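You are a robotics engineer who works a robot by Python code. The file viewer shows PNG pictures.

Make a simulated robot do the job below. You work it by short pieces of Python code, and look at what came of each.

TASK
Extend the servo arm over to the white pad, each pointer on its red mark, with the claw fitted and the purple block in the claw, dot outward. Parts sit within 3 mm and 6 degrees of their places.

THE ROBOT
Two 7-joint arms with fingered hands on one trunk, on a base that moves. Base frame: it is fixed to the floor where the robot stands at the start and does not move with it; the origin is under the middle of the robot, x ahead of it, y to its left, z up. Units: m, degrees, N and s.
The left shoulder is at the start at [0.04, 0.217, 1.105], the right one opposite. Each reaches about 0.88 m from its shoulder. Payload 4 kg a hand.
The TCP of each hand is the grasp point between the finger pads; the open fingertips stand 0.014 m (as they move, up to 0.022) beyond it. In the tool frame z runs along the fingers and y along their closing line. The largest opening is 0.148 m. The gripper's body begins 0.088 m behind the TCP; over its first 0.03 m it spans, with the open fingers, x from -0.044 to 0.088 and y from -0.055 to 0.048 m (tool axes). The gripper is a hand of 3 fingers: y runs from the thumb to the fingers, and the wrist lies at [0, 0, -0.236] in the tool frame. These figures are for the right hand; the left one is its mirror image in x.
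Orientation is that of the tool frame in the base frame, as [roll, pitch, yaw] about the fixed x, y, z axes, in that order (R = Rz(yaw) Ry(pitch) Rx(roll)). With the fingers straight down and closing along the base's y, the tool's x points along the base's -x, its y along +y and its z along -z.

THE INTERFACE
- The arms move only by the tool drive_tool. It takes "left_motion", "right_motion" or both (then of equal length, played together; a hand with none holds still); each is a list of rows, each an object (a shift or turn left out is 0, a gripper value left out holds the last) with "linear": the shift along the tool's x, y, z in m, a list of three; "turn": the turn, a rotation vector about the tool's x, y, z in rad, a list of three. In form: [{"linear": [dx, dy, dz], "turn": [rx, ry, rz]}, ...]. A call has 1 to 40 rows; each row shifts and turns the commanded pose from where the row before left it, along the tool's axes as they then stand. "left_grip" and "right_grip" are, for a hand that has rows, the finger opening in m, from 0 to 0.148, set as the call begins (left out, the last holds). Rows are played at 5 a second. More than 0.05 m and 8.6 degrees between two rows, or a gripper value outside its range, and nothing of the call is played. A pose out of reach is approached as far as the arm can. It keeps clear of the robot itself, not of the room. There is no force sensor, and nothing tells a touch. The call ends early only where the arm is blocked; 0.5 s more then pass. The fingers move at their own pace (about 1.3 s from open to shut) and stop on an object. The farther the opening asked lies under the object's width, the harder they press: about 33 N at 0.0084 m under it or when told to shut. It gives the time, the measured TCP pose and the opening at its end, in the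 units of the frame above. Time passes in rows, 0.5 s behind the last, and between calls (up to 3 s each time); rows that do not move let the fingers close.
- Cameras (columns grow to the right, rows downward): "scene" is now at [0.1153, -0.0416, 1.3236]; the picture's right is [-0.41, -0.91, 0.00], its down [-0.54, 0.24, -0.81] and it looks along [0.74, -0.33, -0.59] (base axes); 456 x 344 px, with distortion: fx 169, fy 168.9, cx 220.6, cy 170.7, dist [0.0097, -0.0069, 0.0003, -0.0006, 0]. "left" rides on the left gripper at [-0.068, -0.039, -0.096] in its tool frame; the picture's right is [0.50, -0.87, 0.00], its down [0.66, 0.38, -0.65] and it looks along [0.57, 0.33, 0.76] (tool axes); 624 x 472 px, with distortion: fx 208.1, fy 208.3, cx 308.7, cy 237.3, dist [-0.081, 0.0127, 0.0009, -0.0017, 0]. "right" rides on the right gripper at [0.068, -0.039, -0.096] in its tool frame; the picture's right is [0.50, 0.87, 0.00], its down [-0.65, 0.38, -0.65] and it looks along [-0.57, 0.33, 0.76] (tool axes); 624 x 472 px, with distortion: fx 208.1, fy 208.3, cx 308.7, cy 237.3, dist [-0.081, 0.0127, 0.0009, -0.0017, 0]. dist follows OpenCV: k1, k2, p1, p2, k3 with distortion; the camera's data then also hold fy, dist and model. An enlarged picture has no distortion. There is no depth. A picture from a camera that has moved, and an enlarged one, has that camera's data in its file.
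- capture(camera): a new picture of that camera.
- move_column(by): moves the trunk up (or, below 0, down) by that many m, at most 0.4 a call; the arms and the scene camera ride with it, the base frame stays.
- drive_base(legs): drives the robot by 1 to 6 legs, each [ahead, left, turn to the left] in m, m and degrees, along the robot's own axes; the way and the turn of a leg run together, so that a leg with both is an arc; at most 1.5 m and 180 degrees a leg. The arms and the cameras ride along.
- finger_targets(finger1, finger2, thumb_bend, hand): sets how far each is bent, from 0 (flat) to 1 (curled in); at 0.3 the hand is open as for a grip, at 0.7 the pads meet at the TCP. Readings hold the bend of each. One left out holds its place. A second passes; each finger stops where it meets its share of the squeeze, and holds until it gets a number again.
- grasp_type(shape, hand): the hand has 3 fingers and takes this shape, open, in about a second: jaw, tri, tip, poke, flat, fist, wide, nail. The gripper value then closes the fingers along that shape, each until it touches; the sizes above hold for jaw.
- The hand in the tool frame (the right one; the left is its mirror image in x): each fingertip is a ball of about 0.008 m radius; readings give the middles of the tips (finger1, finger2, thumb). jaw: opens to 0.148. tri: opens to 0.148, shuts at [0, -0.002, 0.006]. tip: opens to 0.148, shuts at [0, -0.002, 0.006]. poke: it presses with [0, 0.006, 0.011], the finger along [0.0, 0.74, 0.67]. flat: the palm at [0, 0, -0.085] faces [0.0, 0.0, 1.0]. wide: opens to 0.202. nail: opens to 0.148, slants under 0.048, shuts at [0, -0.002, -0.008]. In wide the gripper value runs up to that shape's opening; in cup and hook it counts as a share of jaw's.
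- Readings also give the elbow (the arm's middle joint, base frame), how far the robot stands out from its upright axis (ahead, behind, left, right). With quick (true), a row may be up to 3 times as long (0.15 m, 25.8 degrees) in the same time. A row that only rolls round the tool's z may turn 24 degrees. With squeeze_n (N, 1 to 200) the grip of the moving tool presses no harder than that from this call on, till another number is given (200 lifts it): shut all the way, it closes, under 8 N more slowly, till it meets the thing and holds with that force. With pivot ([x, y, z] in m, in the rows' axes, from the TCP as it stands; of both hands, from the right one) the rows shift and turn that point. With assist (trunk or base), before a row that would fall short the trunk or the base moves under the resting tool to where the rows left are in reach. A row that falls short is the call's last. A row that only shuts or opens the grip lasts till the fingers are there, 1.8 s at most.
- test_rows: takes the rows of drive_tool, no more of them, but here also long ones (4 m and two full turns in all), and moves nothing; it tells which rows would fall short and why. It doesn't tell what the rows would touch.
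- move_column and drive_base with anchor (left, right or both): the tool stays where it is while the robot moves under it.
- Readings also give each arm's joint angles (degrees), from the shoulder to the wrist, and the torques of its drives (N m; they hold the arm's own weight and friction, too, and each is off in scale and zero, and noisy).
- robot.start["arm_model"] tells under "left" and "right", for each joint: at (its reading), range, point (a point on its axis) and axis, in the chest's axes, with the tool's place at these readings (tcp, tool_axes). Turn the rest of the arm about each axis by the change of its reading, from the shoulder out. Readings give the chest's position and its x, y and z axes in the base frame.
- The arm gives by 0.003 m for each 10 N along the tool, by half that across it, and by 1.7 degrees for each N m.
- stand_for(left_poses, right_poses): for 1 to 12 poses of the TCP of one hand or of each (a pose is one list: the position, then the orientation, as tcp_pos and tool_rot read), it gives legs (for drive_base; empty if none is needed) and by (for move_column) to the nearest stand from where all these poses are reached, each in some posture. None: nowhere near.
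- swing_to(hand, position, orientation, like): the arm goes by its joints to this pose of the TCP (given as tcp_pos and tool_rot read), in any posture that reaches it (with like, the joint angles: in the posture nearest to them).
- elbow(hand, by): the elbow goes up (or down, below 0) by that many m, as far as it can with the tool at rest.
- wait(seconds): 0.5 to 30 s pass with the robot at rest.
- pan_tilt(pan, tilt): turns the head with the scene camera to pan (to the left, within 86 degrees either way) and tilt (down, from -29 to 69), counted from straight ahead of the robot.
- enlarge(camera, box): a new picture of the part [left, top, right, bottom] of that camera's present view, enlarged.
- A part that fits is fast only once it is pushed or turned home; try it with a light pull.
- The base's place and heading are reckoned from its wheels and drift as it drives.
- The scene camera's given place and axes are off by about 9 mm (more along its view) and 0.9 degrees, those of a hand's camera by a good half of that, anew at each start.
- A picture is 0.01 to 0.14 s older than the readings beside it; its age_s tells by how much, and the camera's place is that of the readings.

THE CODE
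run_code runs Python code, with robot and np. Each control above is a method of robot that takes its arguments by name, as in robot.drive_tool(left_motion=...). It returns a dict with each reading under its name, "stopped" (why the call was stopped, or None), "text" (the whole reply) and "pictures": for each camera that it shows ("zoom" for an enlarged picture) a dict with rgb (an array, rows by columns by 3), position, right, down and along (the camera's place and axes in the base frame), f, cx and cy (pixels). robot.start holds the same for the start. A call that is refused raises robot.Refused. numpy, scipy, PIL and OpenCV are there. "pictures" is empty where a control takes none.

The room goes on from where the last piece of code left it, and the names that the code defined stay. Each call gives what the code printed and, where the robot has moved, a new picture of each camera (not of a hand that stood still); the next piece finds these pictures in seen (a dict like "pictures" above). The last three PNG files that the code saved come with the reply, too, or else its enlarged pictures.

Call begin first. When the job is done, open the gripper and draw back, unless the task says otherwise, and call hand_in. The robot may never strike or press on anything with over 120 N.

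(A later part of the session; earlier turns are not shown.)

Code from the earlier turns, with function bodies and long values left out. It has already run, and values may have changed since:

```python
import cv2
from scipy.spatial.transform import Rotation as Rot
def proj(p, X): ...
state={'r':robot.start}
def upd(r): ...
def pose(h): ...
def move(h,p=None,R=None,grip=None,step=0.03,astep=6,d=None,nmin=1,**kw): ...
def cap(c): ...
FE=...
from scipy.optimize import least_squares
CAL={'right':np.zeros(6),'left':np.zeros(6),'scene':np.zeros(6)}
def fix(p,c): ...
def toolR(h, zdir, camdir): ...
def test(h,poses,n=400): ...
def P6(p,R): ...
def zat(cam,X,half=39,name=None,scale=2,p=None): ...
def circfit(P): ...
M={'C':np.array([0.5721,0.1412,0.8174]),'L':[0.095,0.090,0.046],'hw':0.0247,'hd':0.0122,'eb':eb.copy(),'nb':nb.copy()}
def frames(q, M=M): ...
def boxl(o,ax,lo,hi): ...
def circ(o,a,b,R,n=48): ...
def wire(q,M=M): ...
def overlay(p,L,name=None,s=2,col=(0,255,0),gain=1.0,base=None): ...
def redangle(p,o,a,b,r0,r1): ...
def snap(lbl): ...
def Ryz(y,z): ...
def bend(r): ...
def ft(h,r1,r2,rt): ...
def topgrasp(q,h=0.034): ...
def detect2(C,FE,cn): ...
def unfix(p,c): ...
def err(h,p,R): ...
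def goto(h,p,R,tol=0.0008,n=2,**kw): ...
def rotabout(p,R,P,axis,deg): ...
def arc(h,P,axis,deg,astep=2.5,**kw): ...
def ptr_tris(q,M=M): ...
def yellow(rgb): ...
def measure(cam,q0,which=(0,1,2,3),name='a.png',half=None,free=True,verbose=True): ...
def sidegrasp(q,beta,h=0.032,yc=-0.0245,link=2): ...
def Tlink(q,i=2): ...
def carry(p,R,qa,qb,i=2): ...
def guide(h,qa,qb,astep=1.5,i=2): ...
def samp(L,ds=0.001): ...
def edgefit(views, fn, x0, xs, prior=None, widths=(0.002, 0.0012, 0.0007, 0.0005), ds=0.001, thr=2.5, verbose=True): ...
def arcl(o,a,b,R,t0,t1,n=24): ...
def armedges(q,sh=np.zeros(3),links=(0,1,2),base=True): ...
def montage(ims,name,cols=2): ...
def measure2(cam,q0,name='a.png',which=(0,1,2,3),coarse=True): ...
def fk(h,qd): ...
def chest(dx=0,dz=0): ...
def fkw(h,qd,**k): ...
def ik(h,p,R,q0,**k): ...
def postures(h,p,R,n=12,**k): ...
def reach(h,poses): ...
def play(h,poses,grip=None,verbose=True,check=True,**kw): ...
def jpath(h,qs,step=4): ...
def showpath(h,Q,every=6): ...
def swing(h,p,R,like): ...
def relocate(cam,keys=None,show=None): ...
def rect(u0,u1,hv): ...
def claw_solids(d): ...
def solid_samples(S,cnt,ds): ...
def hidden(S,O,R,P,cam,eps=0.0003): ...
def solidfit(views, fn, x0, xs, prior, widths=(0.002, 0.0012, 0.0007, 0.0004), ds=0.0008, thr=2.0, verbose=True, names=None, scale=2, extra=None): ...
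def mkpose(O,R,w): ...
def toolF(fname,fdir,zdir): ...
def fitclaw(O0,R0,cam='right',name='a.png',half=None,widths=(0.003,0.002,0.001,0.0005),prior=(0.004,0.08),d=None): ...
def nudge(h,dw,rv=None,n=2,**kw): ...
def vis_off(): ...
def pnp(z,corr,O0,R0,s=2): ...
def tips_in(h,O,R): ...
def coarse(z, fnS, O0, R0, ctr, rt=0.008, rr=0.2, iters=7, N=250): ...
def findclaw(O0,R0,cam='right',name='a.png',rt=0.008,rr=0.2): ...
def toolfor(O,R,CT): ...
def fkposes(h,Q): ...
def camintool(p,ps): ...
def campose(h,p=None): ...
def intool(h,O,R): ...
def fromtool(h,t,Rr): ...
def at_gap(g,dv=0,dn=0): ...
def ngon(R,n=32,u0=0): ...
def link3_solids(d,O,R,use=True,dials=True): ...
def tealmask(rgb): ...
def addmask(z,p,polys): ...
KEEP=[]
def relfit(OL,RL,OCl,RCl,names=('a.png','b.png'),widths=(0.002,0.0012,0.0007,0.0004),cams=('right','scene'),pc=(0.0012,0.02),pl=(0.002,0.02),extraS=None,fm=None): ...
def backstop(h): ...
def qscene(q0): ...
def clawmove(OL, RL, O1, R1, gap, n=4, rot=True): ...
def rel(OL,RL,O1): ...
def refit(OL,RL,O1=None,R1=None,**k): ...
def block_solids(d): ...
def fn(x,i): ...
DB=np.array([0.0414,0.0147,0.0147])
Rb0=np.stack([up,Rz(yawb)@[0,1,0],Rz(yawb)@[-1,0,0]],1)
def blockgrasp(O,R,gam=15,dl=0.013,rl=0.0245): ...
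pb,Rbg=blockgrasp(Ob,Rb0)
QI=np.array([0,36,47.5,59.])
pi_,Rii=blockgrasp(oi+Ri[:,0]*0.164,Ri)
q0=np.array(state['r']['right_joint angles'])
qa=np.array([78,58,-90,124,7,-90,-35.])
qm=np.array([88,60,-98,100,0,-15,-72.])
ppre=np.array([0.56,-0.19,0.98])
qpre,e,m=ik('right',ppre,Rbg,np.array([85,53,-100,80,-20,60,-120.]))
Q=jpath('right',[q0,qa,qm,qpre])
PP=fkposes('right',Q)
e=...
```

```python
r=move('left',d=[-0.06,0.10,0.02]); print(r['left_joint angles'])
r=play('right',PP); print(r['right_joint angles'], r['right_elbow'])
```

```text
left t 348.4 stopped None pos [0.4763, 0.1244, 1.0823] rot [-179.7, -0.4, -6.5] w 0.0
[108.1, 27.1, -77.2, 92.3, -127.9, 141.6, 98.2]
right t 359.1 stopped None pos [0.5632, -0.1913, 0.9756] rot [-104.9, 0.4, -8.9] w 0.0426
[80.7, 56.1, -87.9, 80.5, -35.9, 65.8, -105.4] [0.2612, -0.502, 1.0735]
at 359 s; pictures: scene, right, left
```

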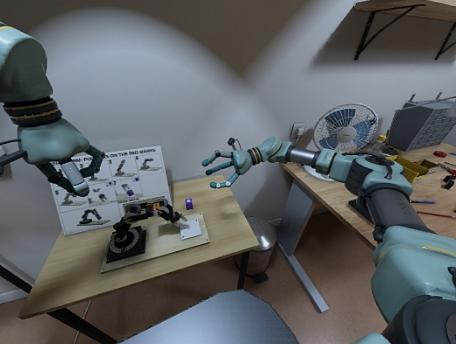

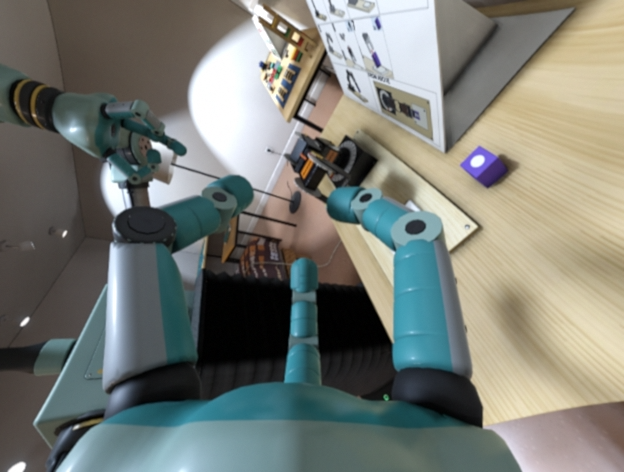

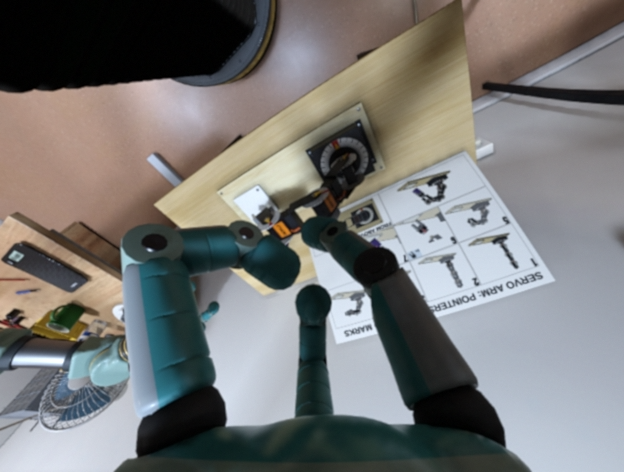

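```python
d0=relocate('scene')
r=upd(robot.drive_base(legs=[[0.06,0,0]])); print(r['stopped'],r['robot x, y, heading'],r['right_tcp_pos'],r['left_tcp_pos'])
d1=relocate('scene',show='a.png')
d2=relocate('right',keys=['bFR','dot'],show='b.png')
```

```text
scene {'bNR': array([-1.4, -1.6]), 'bFR': array([-1.4, -2.3]), 'pFR': array([-1.3, -2. ]), 'pNL': array([-0.9, -1.4]), 'bNL': array([-0.5, -1.1]), 'dot': array([-1. , -2.3])}
None [0.0522, -0.0016, 0.3] [0.6203, -0.1925, 0.9757] [0.5318, 0.123, 1.0828]
scene {'bNR': array([-1. , -1.6]), 'bFR': array([-0.8, -2.2]), 'pFR': array([-0.8, -1.9]), 'pNL': array([-0.5, -1.3]), 'bNL': array([ 0.1, -0.9]), 'dot': array([-0.7, -2.3])}
right {'dot': array([ 0.3, -4.8])}
at 361 s; pictures: scene, right, left, a.png, b.png
```

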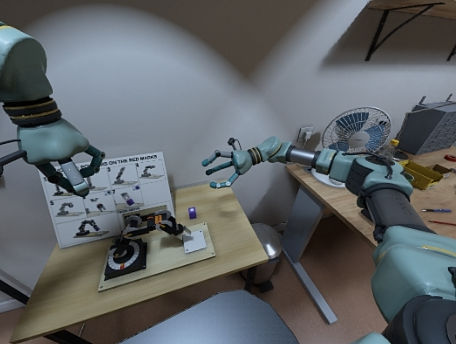

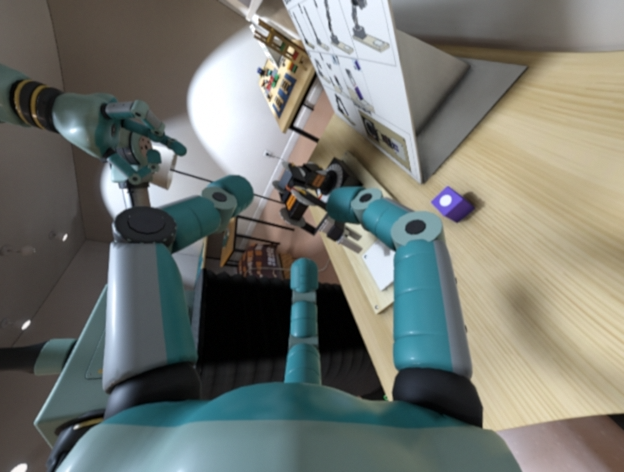

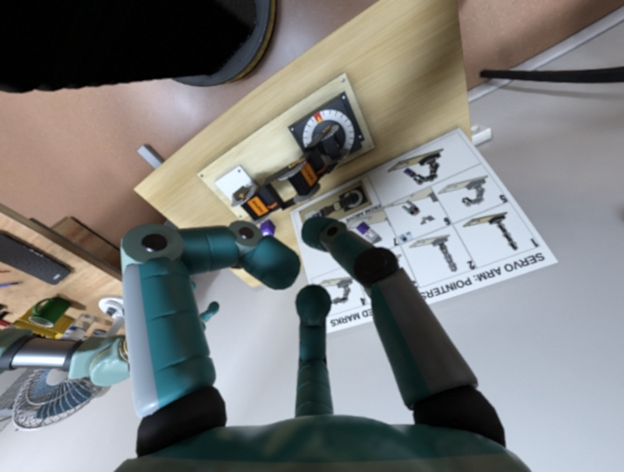

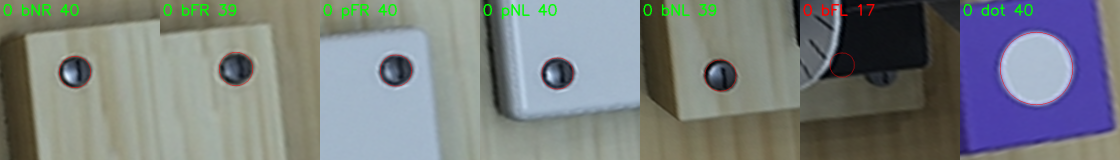

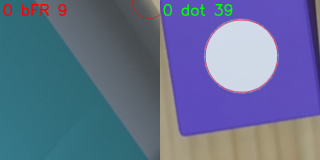

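```python
off=np.array([-0.0007,-0.0017,0]); M['C']=M['C']+off
for k in FE: FE[k]=FE[k]+off
Ob=FE['dot'].copy(); Ob[2]=0.7635
GAM=18; DL=0.012
pb,Rbg=blockgrasp(Ob,Rb0,GAM,DL)
ft('right',0.033,0.033,0.022)
r=move('right',pb+[0,0,0.10]-Rbg[:,2]*0.04,Rbg); print(r['right_joint angles'])
r=move('right',pb+[0,0,0.025]-Rbg[:,2]*0.04,Rbg,step=0.02); print(r['right_joint angles'],r['right_elbow'])
def fitblock(O0,R0,cams=('right',),names=('a.png',),widths=(0.003,0.002,0.001,0.0005),prior=(0.004,0.1),masks=None):
    X=O0-R0[:,0]*0.021; V=[]
    for c in cams:
        p=cap(c); dd=(X-p['position'])@p['along']; z=zat(c,X,max(28 if c=='scene' else 39,p['f']*0.045/dd),p=p)
        if masks and c=='right': addmask(z,p,masks)
        V.append(z); KEEP.append(z)
    def fn(x,i):
        O_,R_=mkpose(X,R0,x[:6]); sh=0 if i==0 else x[3+3*i:6+3*i]
        return [(block_solids(DB),O_+R_[:,0]*0.021+sh,R_,True)]
    nv=len(V)-1
    x=solidfit(V,fn,np.zeros(6+3*nv),[.001]*3+[.01]*3+[.001]*3*nv,[prior[0]]*3+[prior[1]]*3+[0.002]*3*nv,widths=widths,names=list(names))
    print('block shift mm',np.round(x[:3]*1000,2),'rot',np.round(np.degrees(x[3:6]),2),np.round(x[6:]*1000,1))
    _,O,R,_=fn(x,0)[0]; return O,R
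Ob1,Rb1=fitblock(Ob,Rb0); print(Ob1)
```

```text
right [0.56, 0.56, 0.62] [[0.0286, 0.0169, 0.0065], [-0.0285, 0.0163, 0.0057], [-0.0001, -0.0216, 0.0065]]
right t 363.3 stopped None pos [0.6678, -0.1603, 0.879] rot [-107.8, 0.1, -9.0] w 0.0337
[72.6, 43.7, -87.3, 63.3, -38.3, 68.3, -114.6]
right t 364.6 stopped None pos [0.669, -0.1607, 0.7998] rot [-108.4, -0.1, -8.4] w 0.0337
[65.2, 37.5, -85.8, 50.5, -39.7, 74.5, -126.1] [0.3744, -0.4162, 0.9815]
edges 127 med abs mm 0.014
block shift mm [ 1.39 -1.63  3.66] rot [0.06 0.07 2.62] []
[ 0.6764 -0.1213  0.7672]
at 365 s; pictures: scene, right, a.png
```

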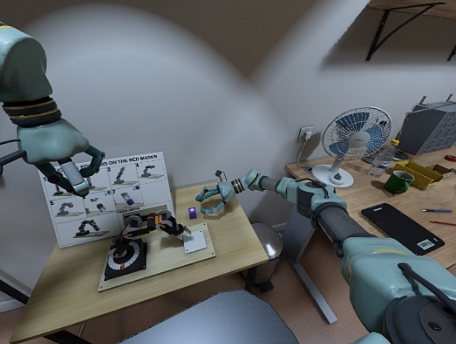

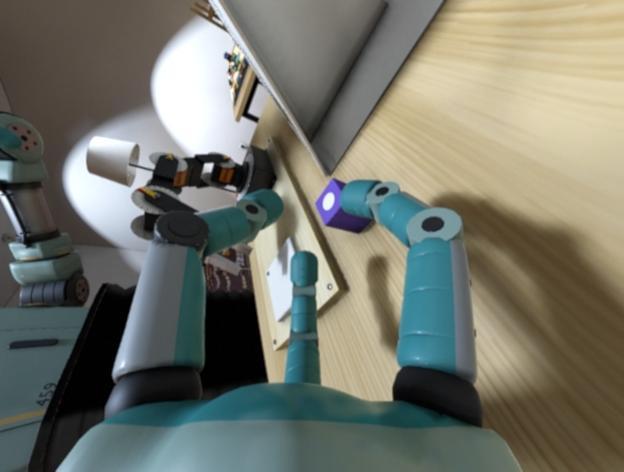

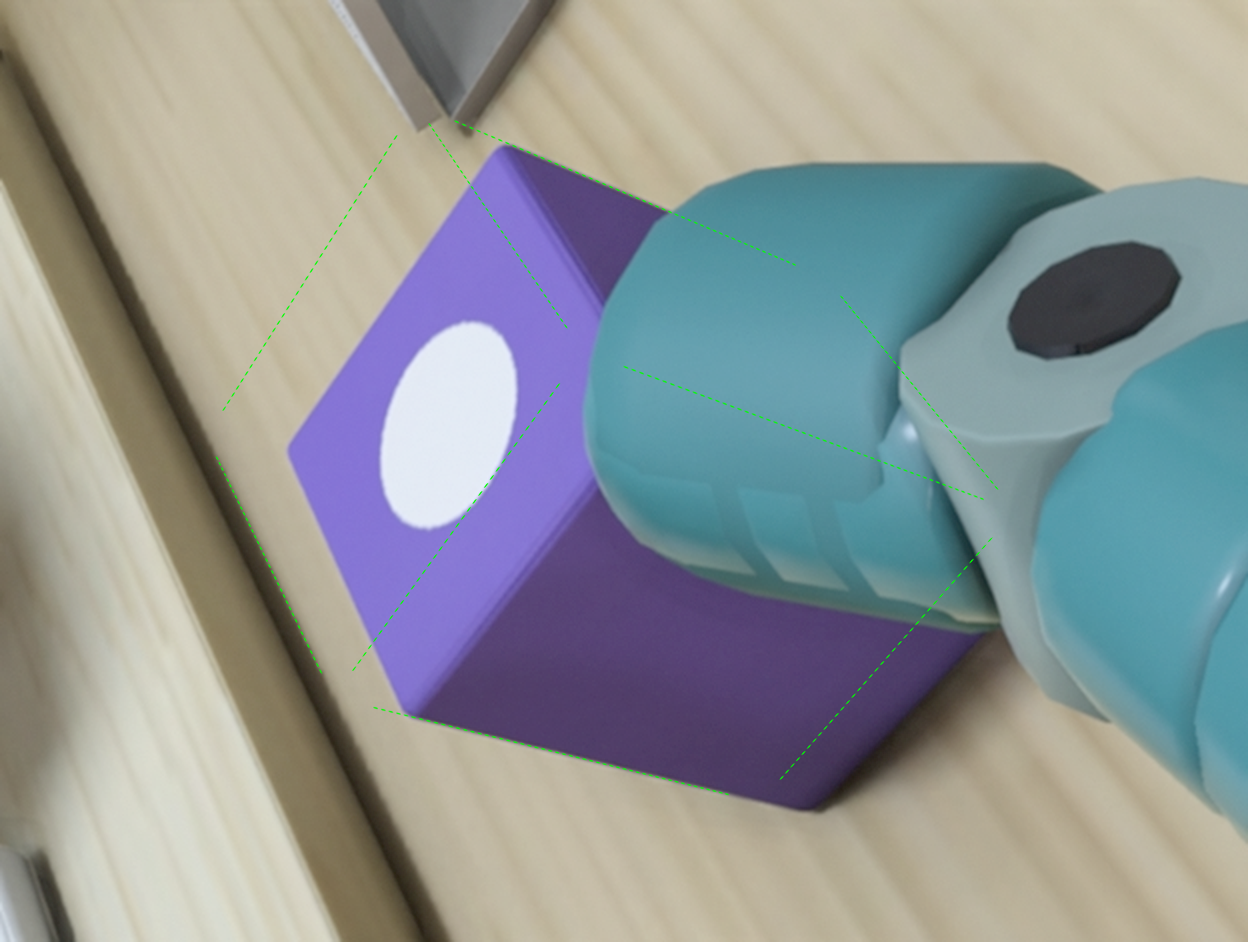

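```python
from scipy.ndimage import distance_transform_edt as edt, label as cclabel, binary_fill_holes
from scipy.spatial import ConvexHull
def purple(rgb):
    g=cv2.GaussianBlur(rgb.astype(np.float32),(0,0),1.0); R_,G_,B_=g[...,0],g[...,1],g[...,2]
    return (B_>G_*1.3+3)&(R_>G_*0.98)&(B_>R_*1.08)
def purple_pts(z):
    m=purple(z['rgb']); lb,n=cclabel(m); s=np.bincount(lb.ravel()); s[0]=0; m=np.isin(lb,np.where(s>max(150,s.max()*0.03))[0])
    return m
def blockinit(z,O0,R0,prior=(0.003,0.06)):
    # all purple pixels lie inside the block's outline, and the outline hugs them
    m=purple_pts(z); ys,xs=np.nonzero(m); P=np.c_[xs,ys].astype(float); H=P[ConvexHull(P).vertices]
    X=O0-R0[:,0]*0.021; cs=np.array([[a,b,c] for a in(-.021,.021) for b in(-.0149,.0149) for c in(-.0149,.0149)])
    mpp=((X-z['position'])@z['along'])/z['f']
    def f(x):
        O_,R_=mkpose(X,R0,x*np.r_[[.001]*3,[.01]*3]); uv=proj(z,O_+cs@R_.T); h=ConvexHull(uv); d=(H@h.equations[:,:2].T+h.equations[:,2]).max(1)*mpp*1000
        e=np.where(d>0,d/0.2,-np.sqrt(np.log1p((d/0.3)**2)))
        return np.r_[e,x[:3]*0.001/prior[0],x[3:]*0.01/prior[1]]
    x=least_squares(f,np.zeros(6),diff_step=None,x_scale=1.0).x*np.r_[[.001]*3,[.01]*3]
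    O_,R_=mkpose(X,R0,x); print('init',np.round(x[:3]*1000,1),np.round(np.degrees(x[3:]),1)); return O_+R_[:,0]*0.021,R_
z=KEEP[-1]; Oi,Ri_=blockinit(z,Ob,Rb0)
Ob1,Rb1=fitblock(Oi,Ri_,widths=(0.0012,0.0007,0.0004)); print(Ob1,Ob1-Ob,np.degrees(Rot.from_matrix(Rb1@Rb0.T).as_rotvec()))
```

```text
init [-0.2  2.  -6.2] [-0.2  0.1  0.2]
edges 226 med abs mm 0.022
block shift mm [ 0.75 -1.96  1.53] rot [ 0.21 -0.23 -0.19] []
[ 0.6755 -0.1197  0.7588] [ 0.0005 -0.     -0.0047] [ 0.0095 -0.1484  0.0246]
at 365 s; pictures: a.png
```

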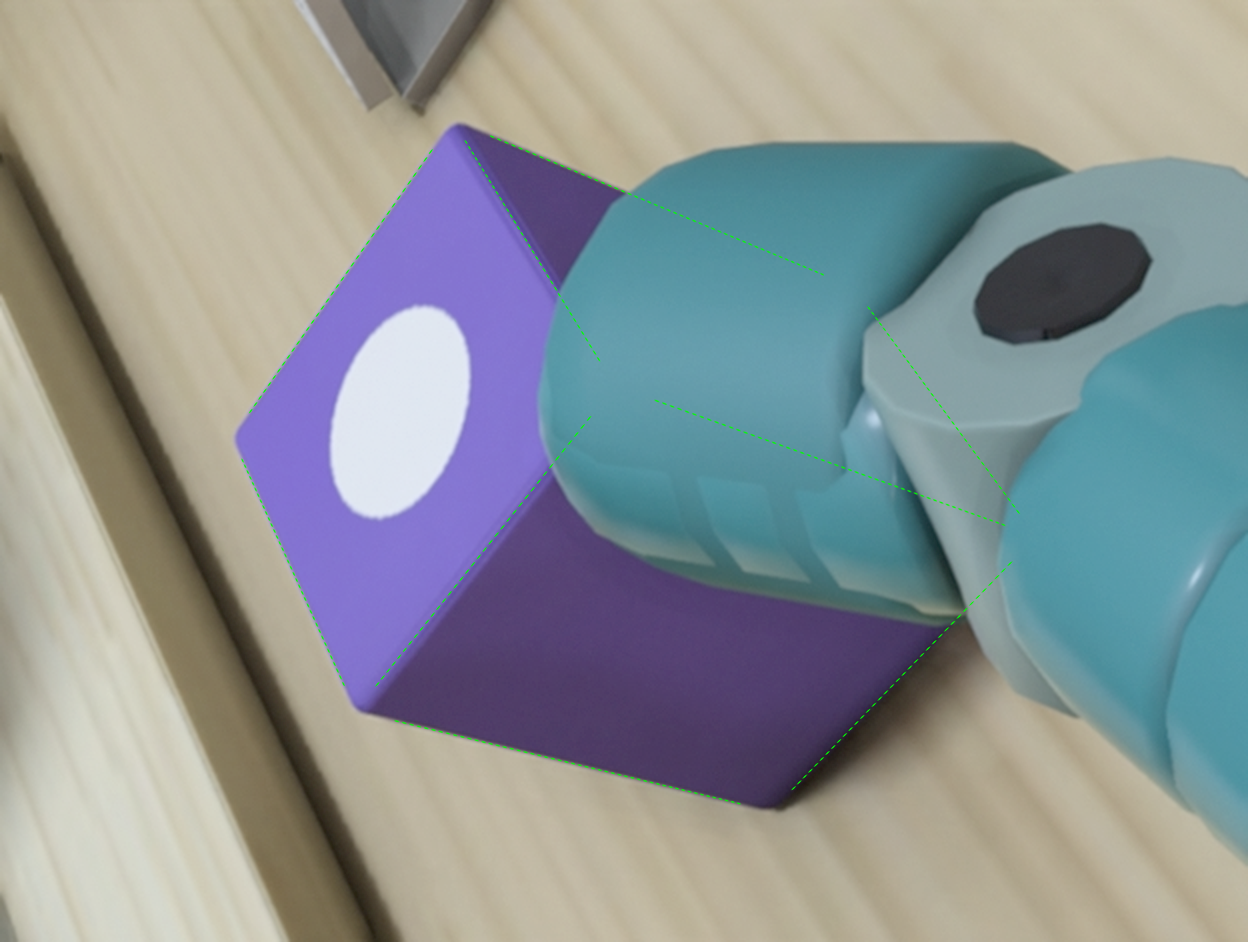

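```python
p=cap('right'); print(campose('right',p)[0],pose('right')[0], np.degrees(Rot.from_matrix(campose('right',p)[1]@pose('right')[1].T).as_rotvec()))
print(CAL)
print(relocate('right',keys=['bFR','pFR','bNR','pNL','dot'],show='b.png'))
pf=fix(p,'right'); print(pf['position'])
print(state['r']['chest position'],state['r']['chest axes'])
print(fkw('right',np.array(state['r']['right_joint angles']))[0])
```

```text
[ 0.6696 -0.162   0.7971] [ 0.669  -0.1607  0.7998] [ 0.1884 -0.0448 -0.0006]
{'right': array([ 0.0033,  0.0021, -0.0013,  0.0076,  0.0014,  0.001 ]), 'left': array([-0.0032, -0.0055, -0.0013,  0.0111,  0.0023, -0.0037]), 'scene': array([-0.0094, -0.001 ,  0.0029,  0.0042, -0.0083, -0.0097])}
right {'bNR': array([ 7.1, -3.8]), 'bFR': array([ 3.9, -3.5]), 'pNL': array([ 6.4, -5.9]), 'dot': array([ 2.5, -5.2])}
{'bNR': array([ 0.0071, -0.0038,  0.    ]), 'bFR': array([ 0.0039, -0.0035,  0.    ]), 'pNL': array([ 0.0064, -0.0059,  0.    ]), 'dot': array([ 0.0025, -0.0052,  0.    ])}
[ 0.7253 -0.2536  0.8633]
[0.0584, -0.0031, 1.1079] [[1.0, 0.002, -0.0052], [-0.002, 1.0, 0.0007], [0.0052, -0.0007, 1.0]]
[ 0.6653 -0.1619  0.8044]
at 365 s; pictures: b.png
```

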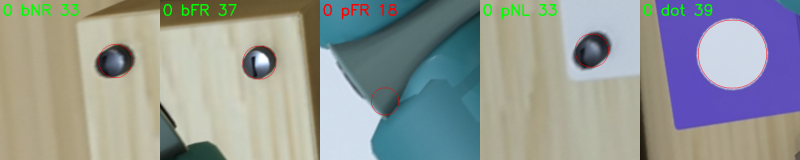

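```python
def camto(h,pt,Rt,step=0.01,p=None):
    # go to a tool pose given in the frame in which the hand camera's fits are made
    pc,Rc=campose(h,p); p0,R0=pose(h)
    r=move(h,p0+(pt-pc),Rt@Rc.T@R0,step=step,astep=4); return r
def blockintool():
    global BT
    return BT
BT=intool('right',Ob1,Rb1); print(np.round(BT[0]*1000,1))
pt,Rt=blockgrasp(Ob1,Rb1,GAM,DL)
camto('right',pt-Rb1[:,1]*0.012+[0,0,0.007],Rt)
p=cap('right'); print(campose('right',p)[0],pose('right')[0])
z=zat('right',Ob1-[0,0,0.02],70,p=p); Oi,Ri_=blockinit(z,Ob1,Rb1,prior=(0.002,0.02))
Ob2,Rb2=fitblock(Oi,Ri_,widths=(0.0012,0.0007,0.0004)); print(Ob2,np.degrees(Rot.from_matrix(Rb2@Rb0.T).as_rotvec()))
pt,Rt=blockgrasp(Ob2,Rb2,GAM,DL); print('to go',np.round((pt-campose('right')[0])*1000,1))
z=zat('scene',Ob-[0.02,0.02,0.0],30,name='b.png')
```

```text
[-0.4 23.  52.5]
right t 366.7 stopped None pos [0.6702, -0.1354, 0.7698] rot [-108.3, -0.1, -8.8] w 0.0337
[ 0.6714 -0.1356  0.769 ] [ 0.6702 -0.1354  0.7698]
init [-1.1  1.   0.9] [ 0.4 -0.1 -0.2]
edges 289 med abs mm 0.051
block shift mm [ 0.54 -1.17  0.65] rot [ 0.01  0.04 -0.06] []
[ 0.6749 -0.12    0.7604] [ 0.4364 -0.2361 -0.266 ]
to go [ 2.9 11.8 -7.1]
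at 367 s; pictures: scene, right, a.png, b.png
```

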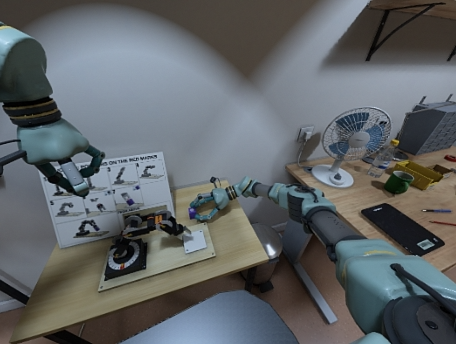

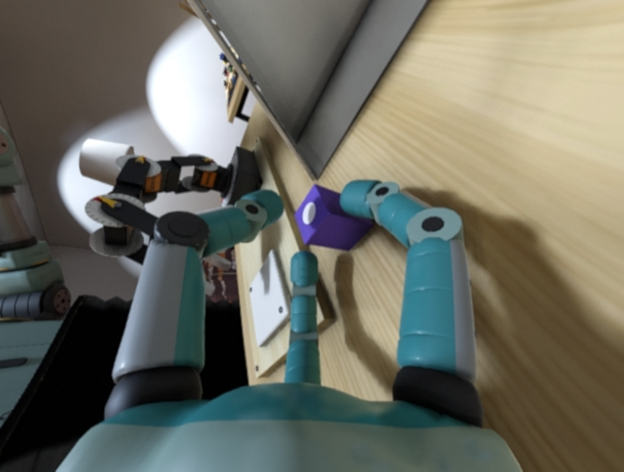

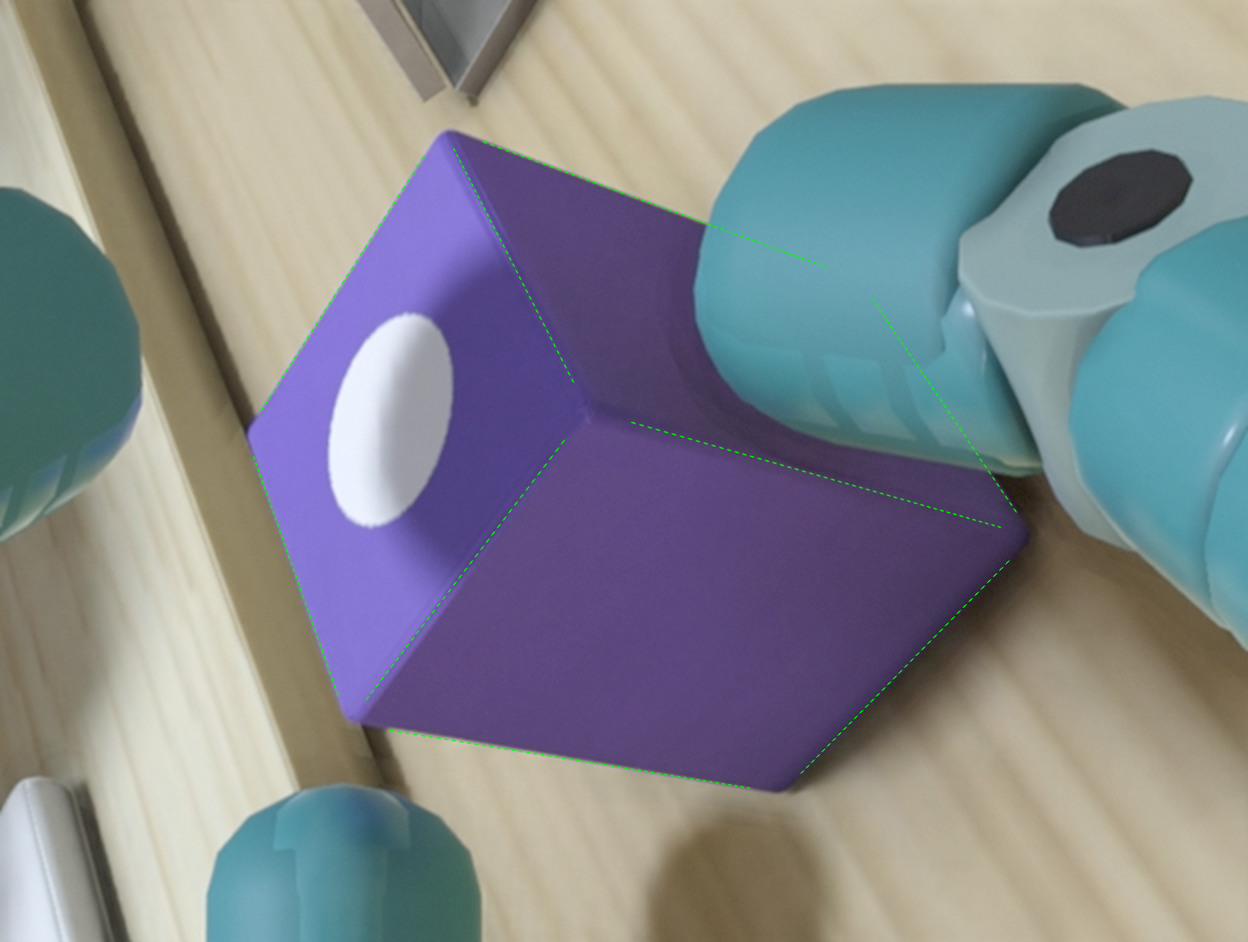

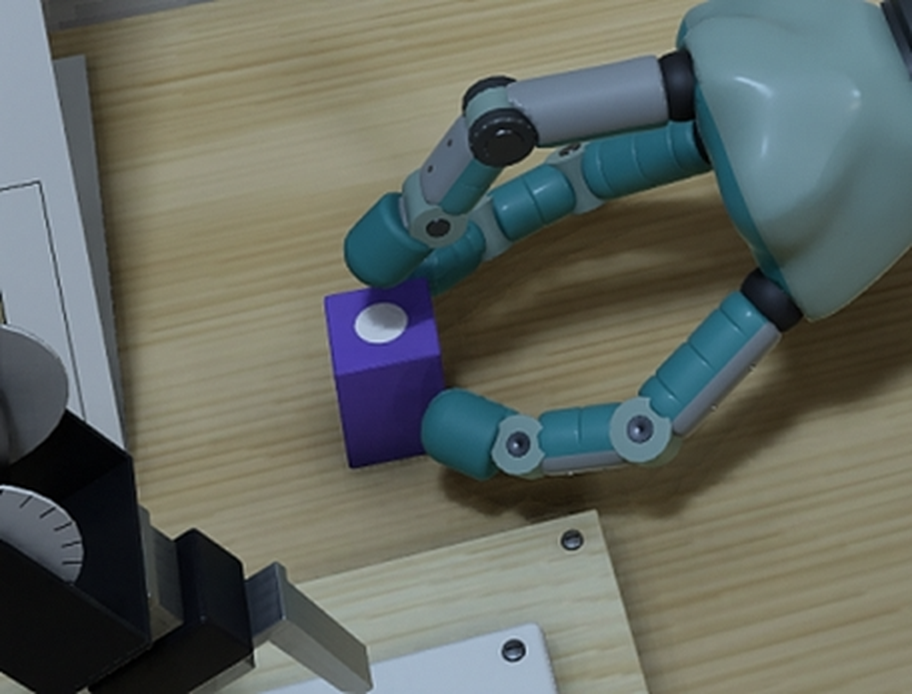

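```python
camto('right',pt,Rt,step=0.006)
ft('right',0.028,0.028,0.012)
def blk(name='a.png',init=True,O=None,R=None):
    global BT
    p=cap('right'); pc,Rc=campose('right',p)
    if O is None: O,R=pc+Rc@BT[0],Rc@BT[1]
    if init:
        z=zat('right',O-R[:,0]*0.02,75,p=p); O,R=blockinit(z,O,R,prior=(0.002,0.04))
    O,R=fitblock(O,R,widths=(0.0012,0.0007,0.0004),names=(name,))
    BT=(Rc.T@(O-pc),Rc.T@R)
    tips=(np.array(state['r']['right_fingertips'])-BT[0])@BT[1]
    print('block in tool',np.round(BT[0]*1000,1),'rot',np.round(np.degrees(Rot.from_matrix(BT[1]@BT0[1].T).as_rotvec()),1),'tips in block',np.round(tips*1000,1).tolist())
    return O,R
a,B=blockgrasp(Ob2,Rb2,GAM,DL); BT0=(B.T@(Ob2-a),B.T@Rb2); BT=BT0; print(np.round(BT0[0]*1000,1))
Ob3,Rb3=blk(); z=zat('scene',Ob-[0.02,0.02,0.0],30,name='b.png')
```

```text
right t 367.8 stopped None pos [0.6735, -0.1226, 0.764] rot [-107.2, -0.1, -9.0] w 0.0337
right [0.59, 0.59, 0.67] [[0.024, 0.0139, 0.0058], [-0.0247, 0.0136, 0.0061], [0.0003, -0.0136, 0.0058]]
[0.  0.2 4.2]
init [-0.8 -0.3 -1.6] [-0.3  0.   0.1]
edges 224 med abs mm 0.052
block shift mm [ 0.47 -1.11  0.67] rot [-0.06  0.09 -0.16] []
block in tool [-0.1  1.5  3.2] rot [-0.3  0.   0.1] tips in block [[-12.6, -1.3, -24.1], [-12.5, -0.9, 24.6], [13.6, 7.0, -0.4]]
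at 369 s; pictures: scene, right, a.png, b.png
```

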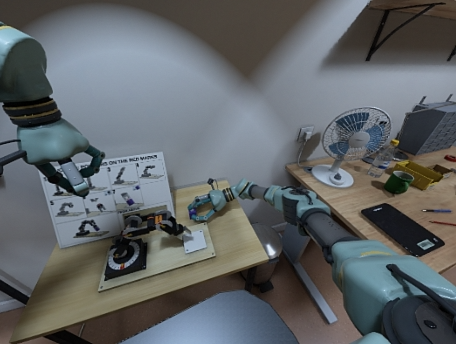

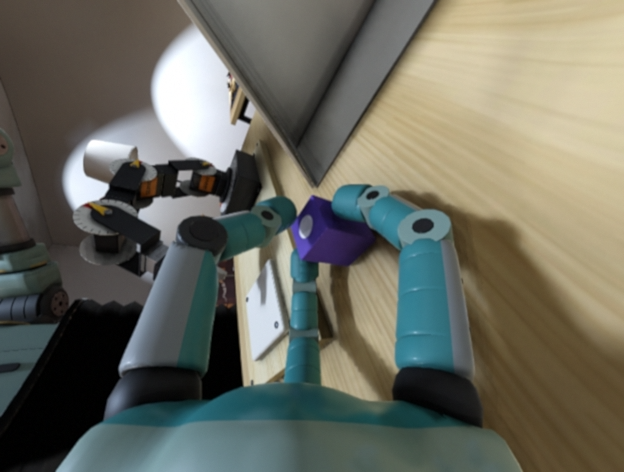

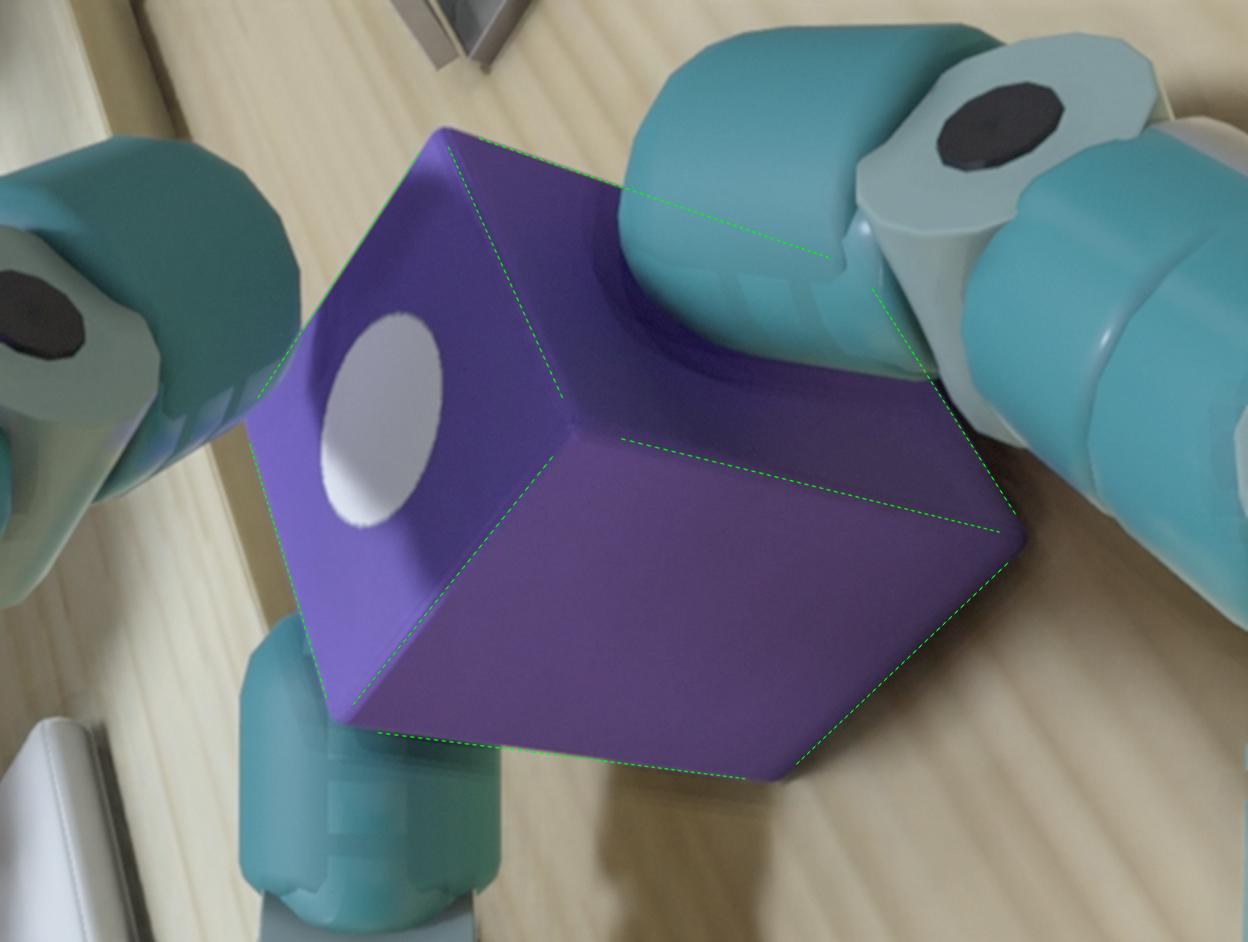

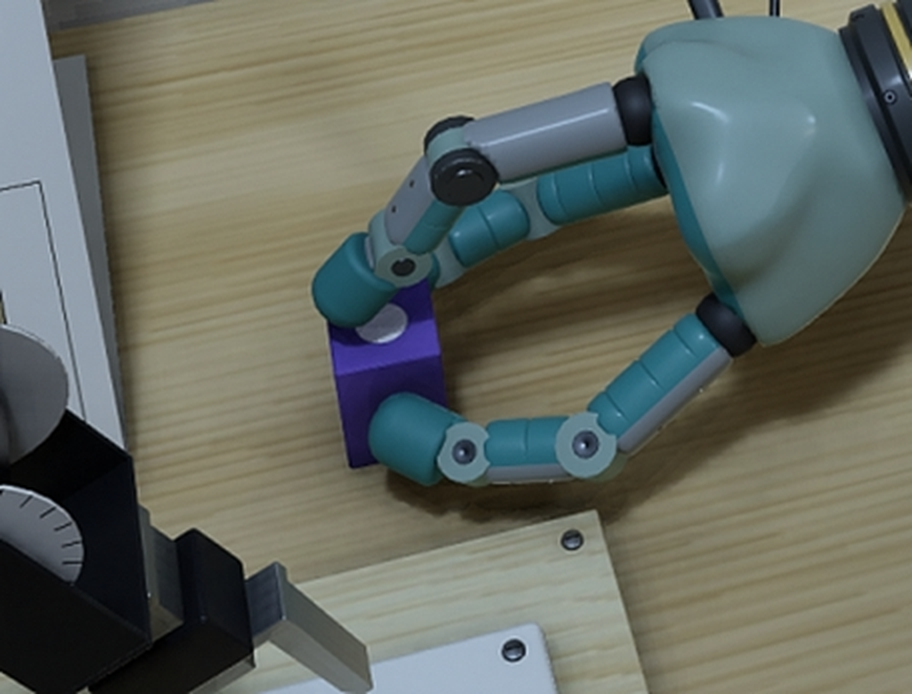

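```python
ft('right',0.0265,0.0265,0.008)
ft('right',0.0245,0.0245,0.0065)
Ob3,Rb3=blk(init=False)
ft('right',0.0215,0.0215,0.0045)
Ob3,Rb3=blk(init=False); z=zat('scene',Ob-[0.02,0.02,0.0],30,name='b.png')
```

```text
right [0.6, 0.6, 0.7] [[0.0226, 0.0133, 0.0064], [-0.0229, 0.0123, 0.0059], [0.0001, -0.0079, 0.0066]]
right [0.61, 0.61, 0.7] [[0.0223, 0.0123, 0.006], [-0.0224, 0.0121, 0.0072], [0.0001, -0.0079, 0.0066]]
edges 183 med abs mm 0.047
block shift mm [-0.3   0.66  0.68] rot [-1.34  0.54 -2.1 ] []
block in tool [-0.4  0.5  4.1] rot [-1.7  1.9  1. ] tips in block [[-11.7, -0.6, -22.8], [-12.2, -1.1, 21.9], [7.3, 4.8, -0.2]]
right [0.61, 0.61, 0.7] [[0.0211, 0.0116, 0.0072], [-0.0214, 0.0114, 0.0059], [0.0, -0.0054, 0.004]]
edges 198 med abs mm 0.042
block shift mm [-0.18  0.1  -0.35] rot [-0.06 -0.08  2.84] []
block in tool [-0.6  0.8  4.3] rot [-1.8 -0.8  0. ] tips in block [[-11.1, -0.5, -21.8], [-10.8, -1.1, 20.8], [6.0, 1.5, -0.6]]
at 371 s; pictures: scene, right, a.png, b.png
```

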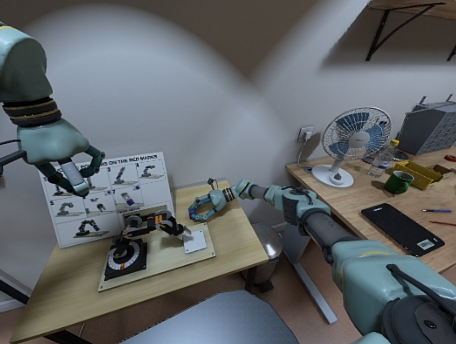

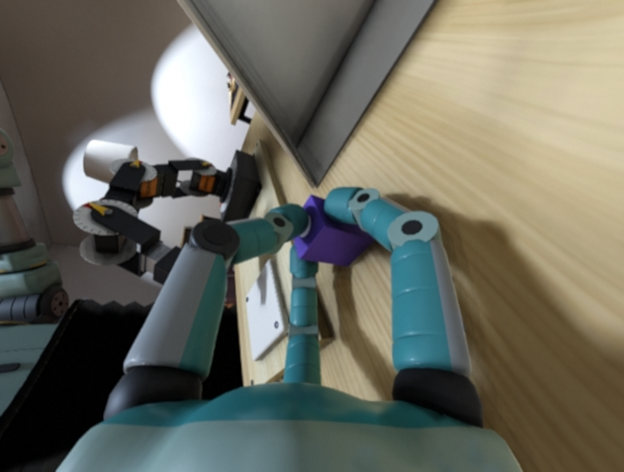

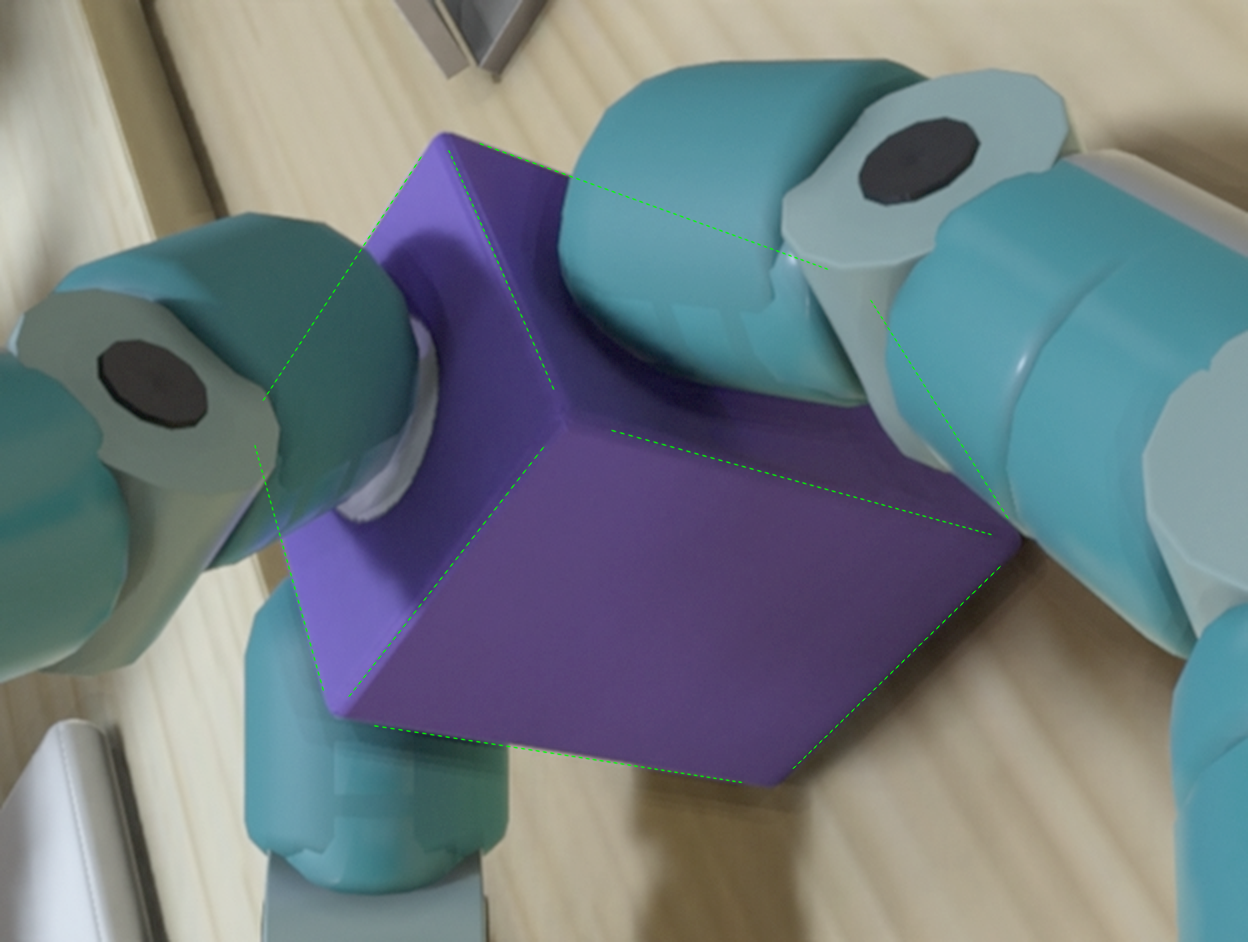

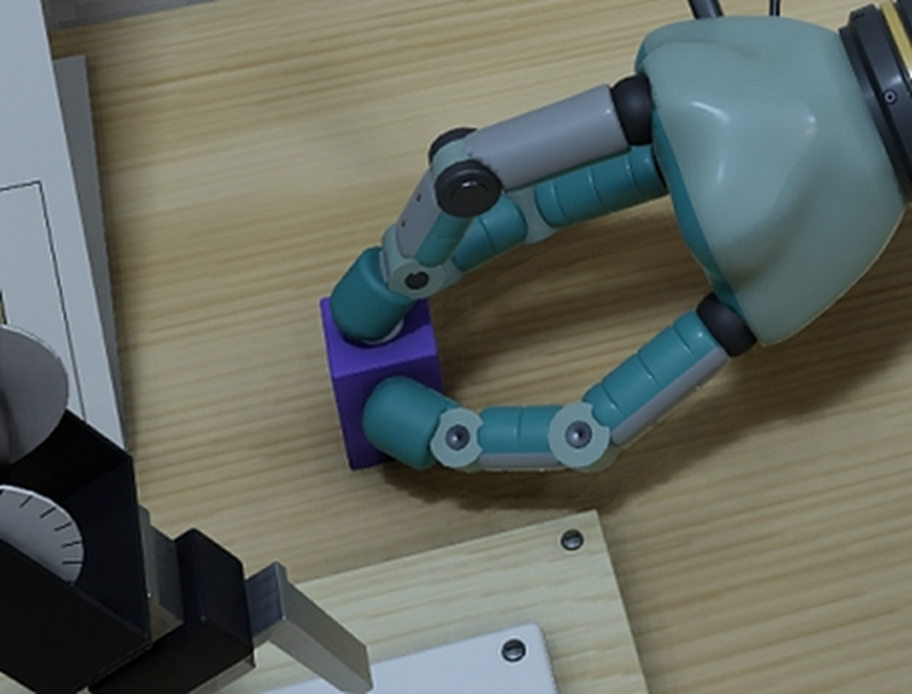

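```python
r=move('right',d=[0,0,0.015],step=0.004); print(r['right_fingertips'])
Ob3,Rb3=blk(init=False); print(Ob3); z=zat('scene',Ob-[0.02,0.02,0.0],30,name='b.png')
```

```text
right t 372.8 stopped None pos [0.6743, -0.125, 0.7796] rot [-107.2, -0.1, -9.0] w 0.0118
[[0.0203, 0.0124, 0.0064], [-0.0214, 0.0114, 0.0059], [0.0, -0.0054, 0.004]]
edges 182 med abs mm 0.025
block shift mm [-0.02 -0.97 -0.02] rot [-3.31  0.29 -0.51] []
block in tool [-0.6  0.8  4.5] rot [-5.1 -0.2  0. ] tips in block [[-11.7, -0.8, -20.9], [-10.7, -1.0, 20.8], [6.1, 0.9, -0.6]]
[ 0.6751 -0.1189  0.7772]
at 373 s; pictures: scene, right, a.png, b.png
```

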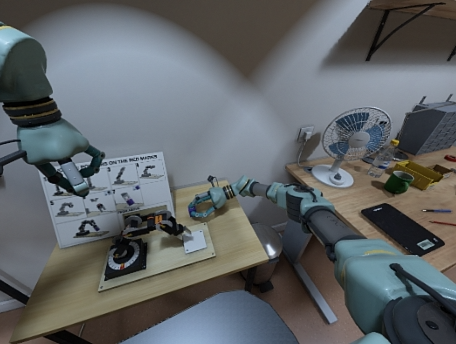

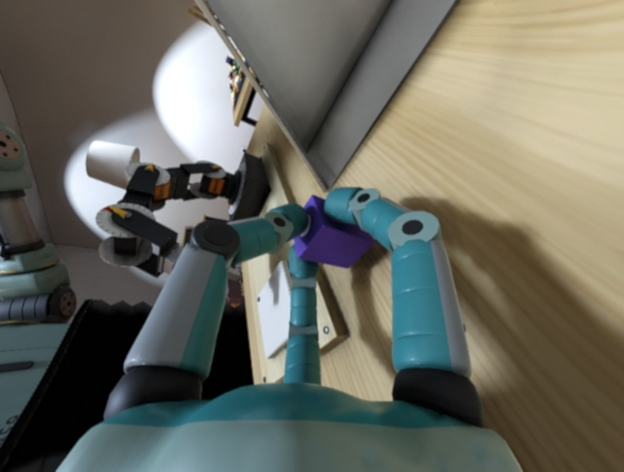

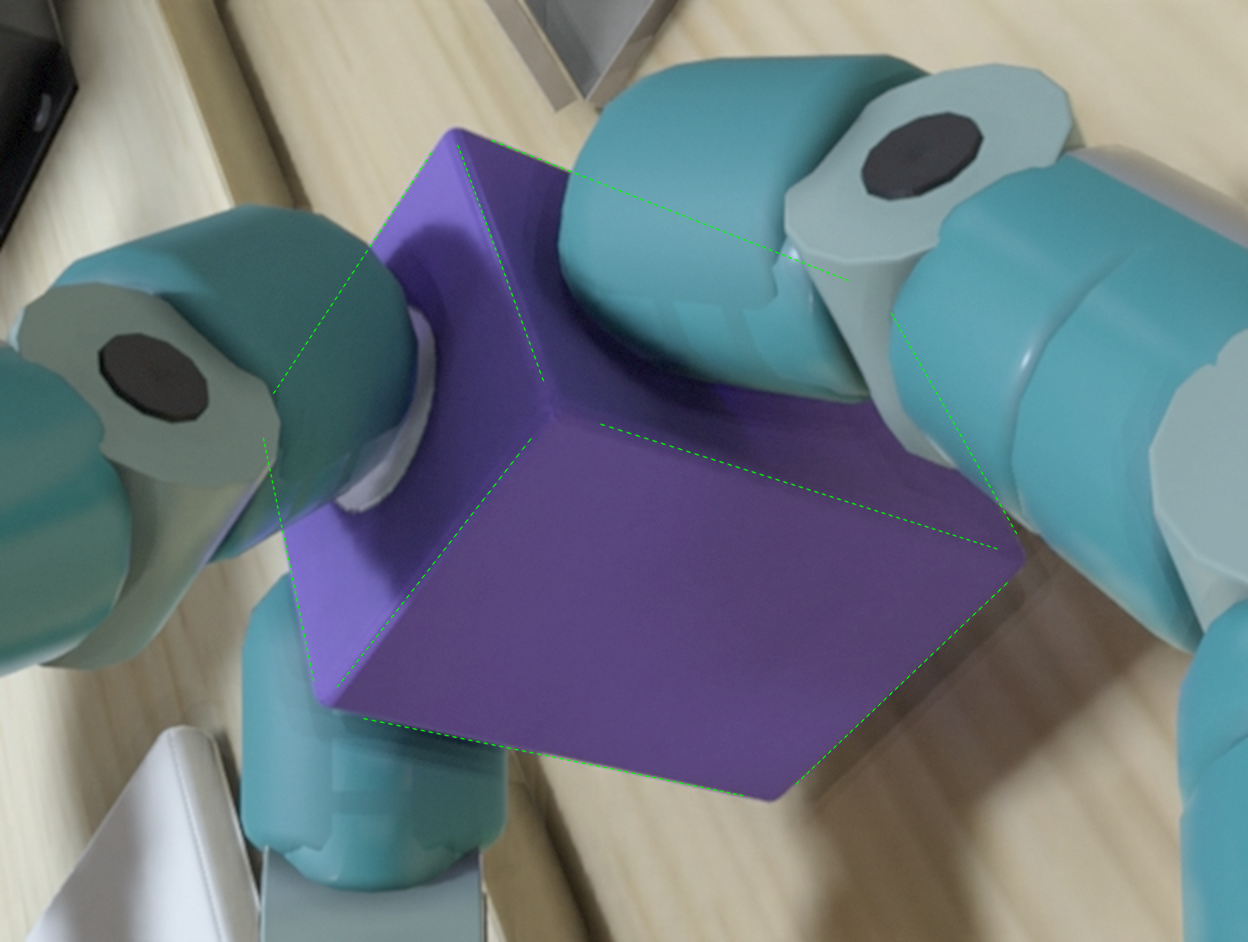

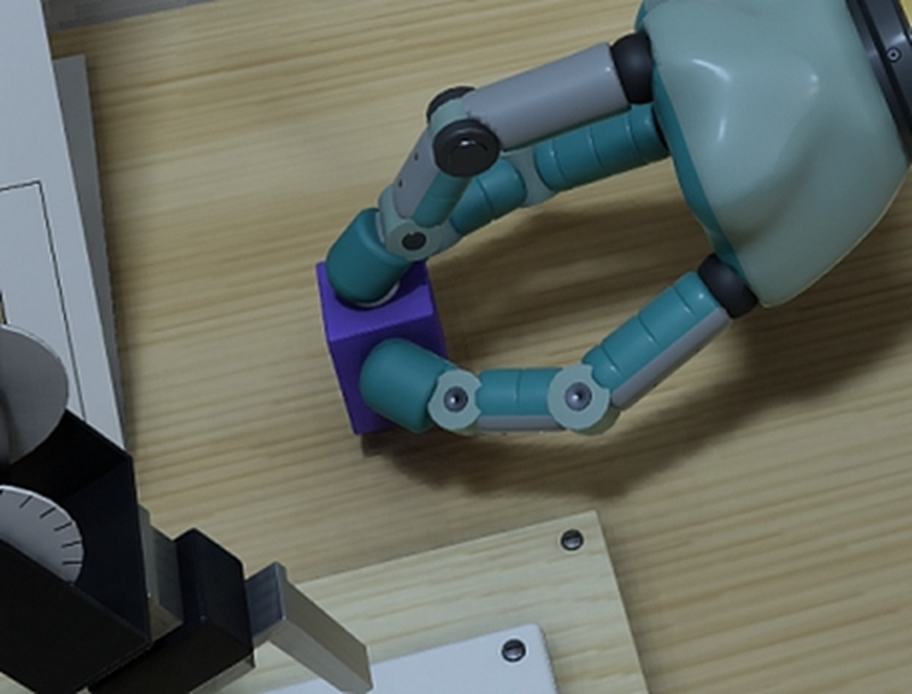

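```python
r=upd(robot.wait(seconds=3)); print(r['right_fingertips'])
Ob3,Rb3=blk(init=False)
r=upd(robot.wait(seconds=5)); print(r['right_fingertips'])
Ob3,Rb3=blk(init=False)
```

```text
[[0.0203, 0.0124, 0.0064], [-0.0214, 0.0114, 0.0059], [0.0, -0.0054, 0.004]]
edges 179 med abs mm 0.025
block shift mm [-0.01  0.02 -0.02] rot [-0.01 -0.   -0.01] []
block in tool [-0.6  0.8  4.6] rot [-5.1 -0.2  0. ] tips in block [[-11.7, -0.9, -20.9], [-10.7, -1.0, 20.8], [6.2, 0.8, -0.6]]
[[0.0203, 0.0124, 0.0064], [-0.0214, 0.0114, 0.0059], [0.0, -0.0054, 0.004]]
edges 181 med abs mm 0.025
block shift mm [-0. -0.  0.] rot [ 0.01  0.01 -0.01] []
block in tool [-0.6  0.8  4.6] rot [-5.1 -0.2  0. ] tips in block [[-11.7, -0.9, -20.9], [-10.7, -1.0, 20.8], [6.2, 0.8, -0.6]]
at 381 s; pictures: scene, a.png
```

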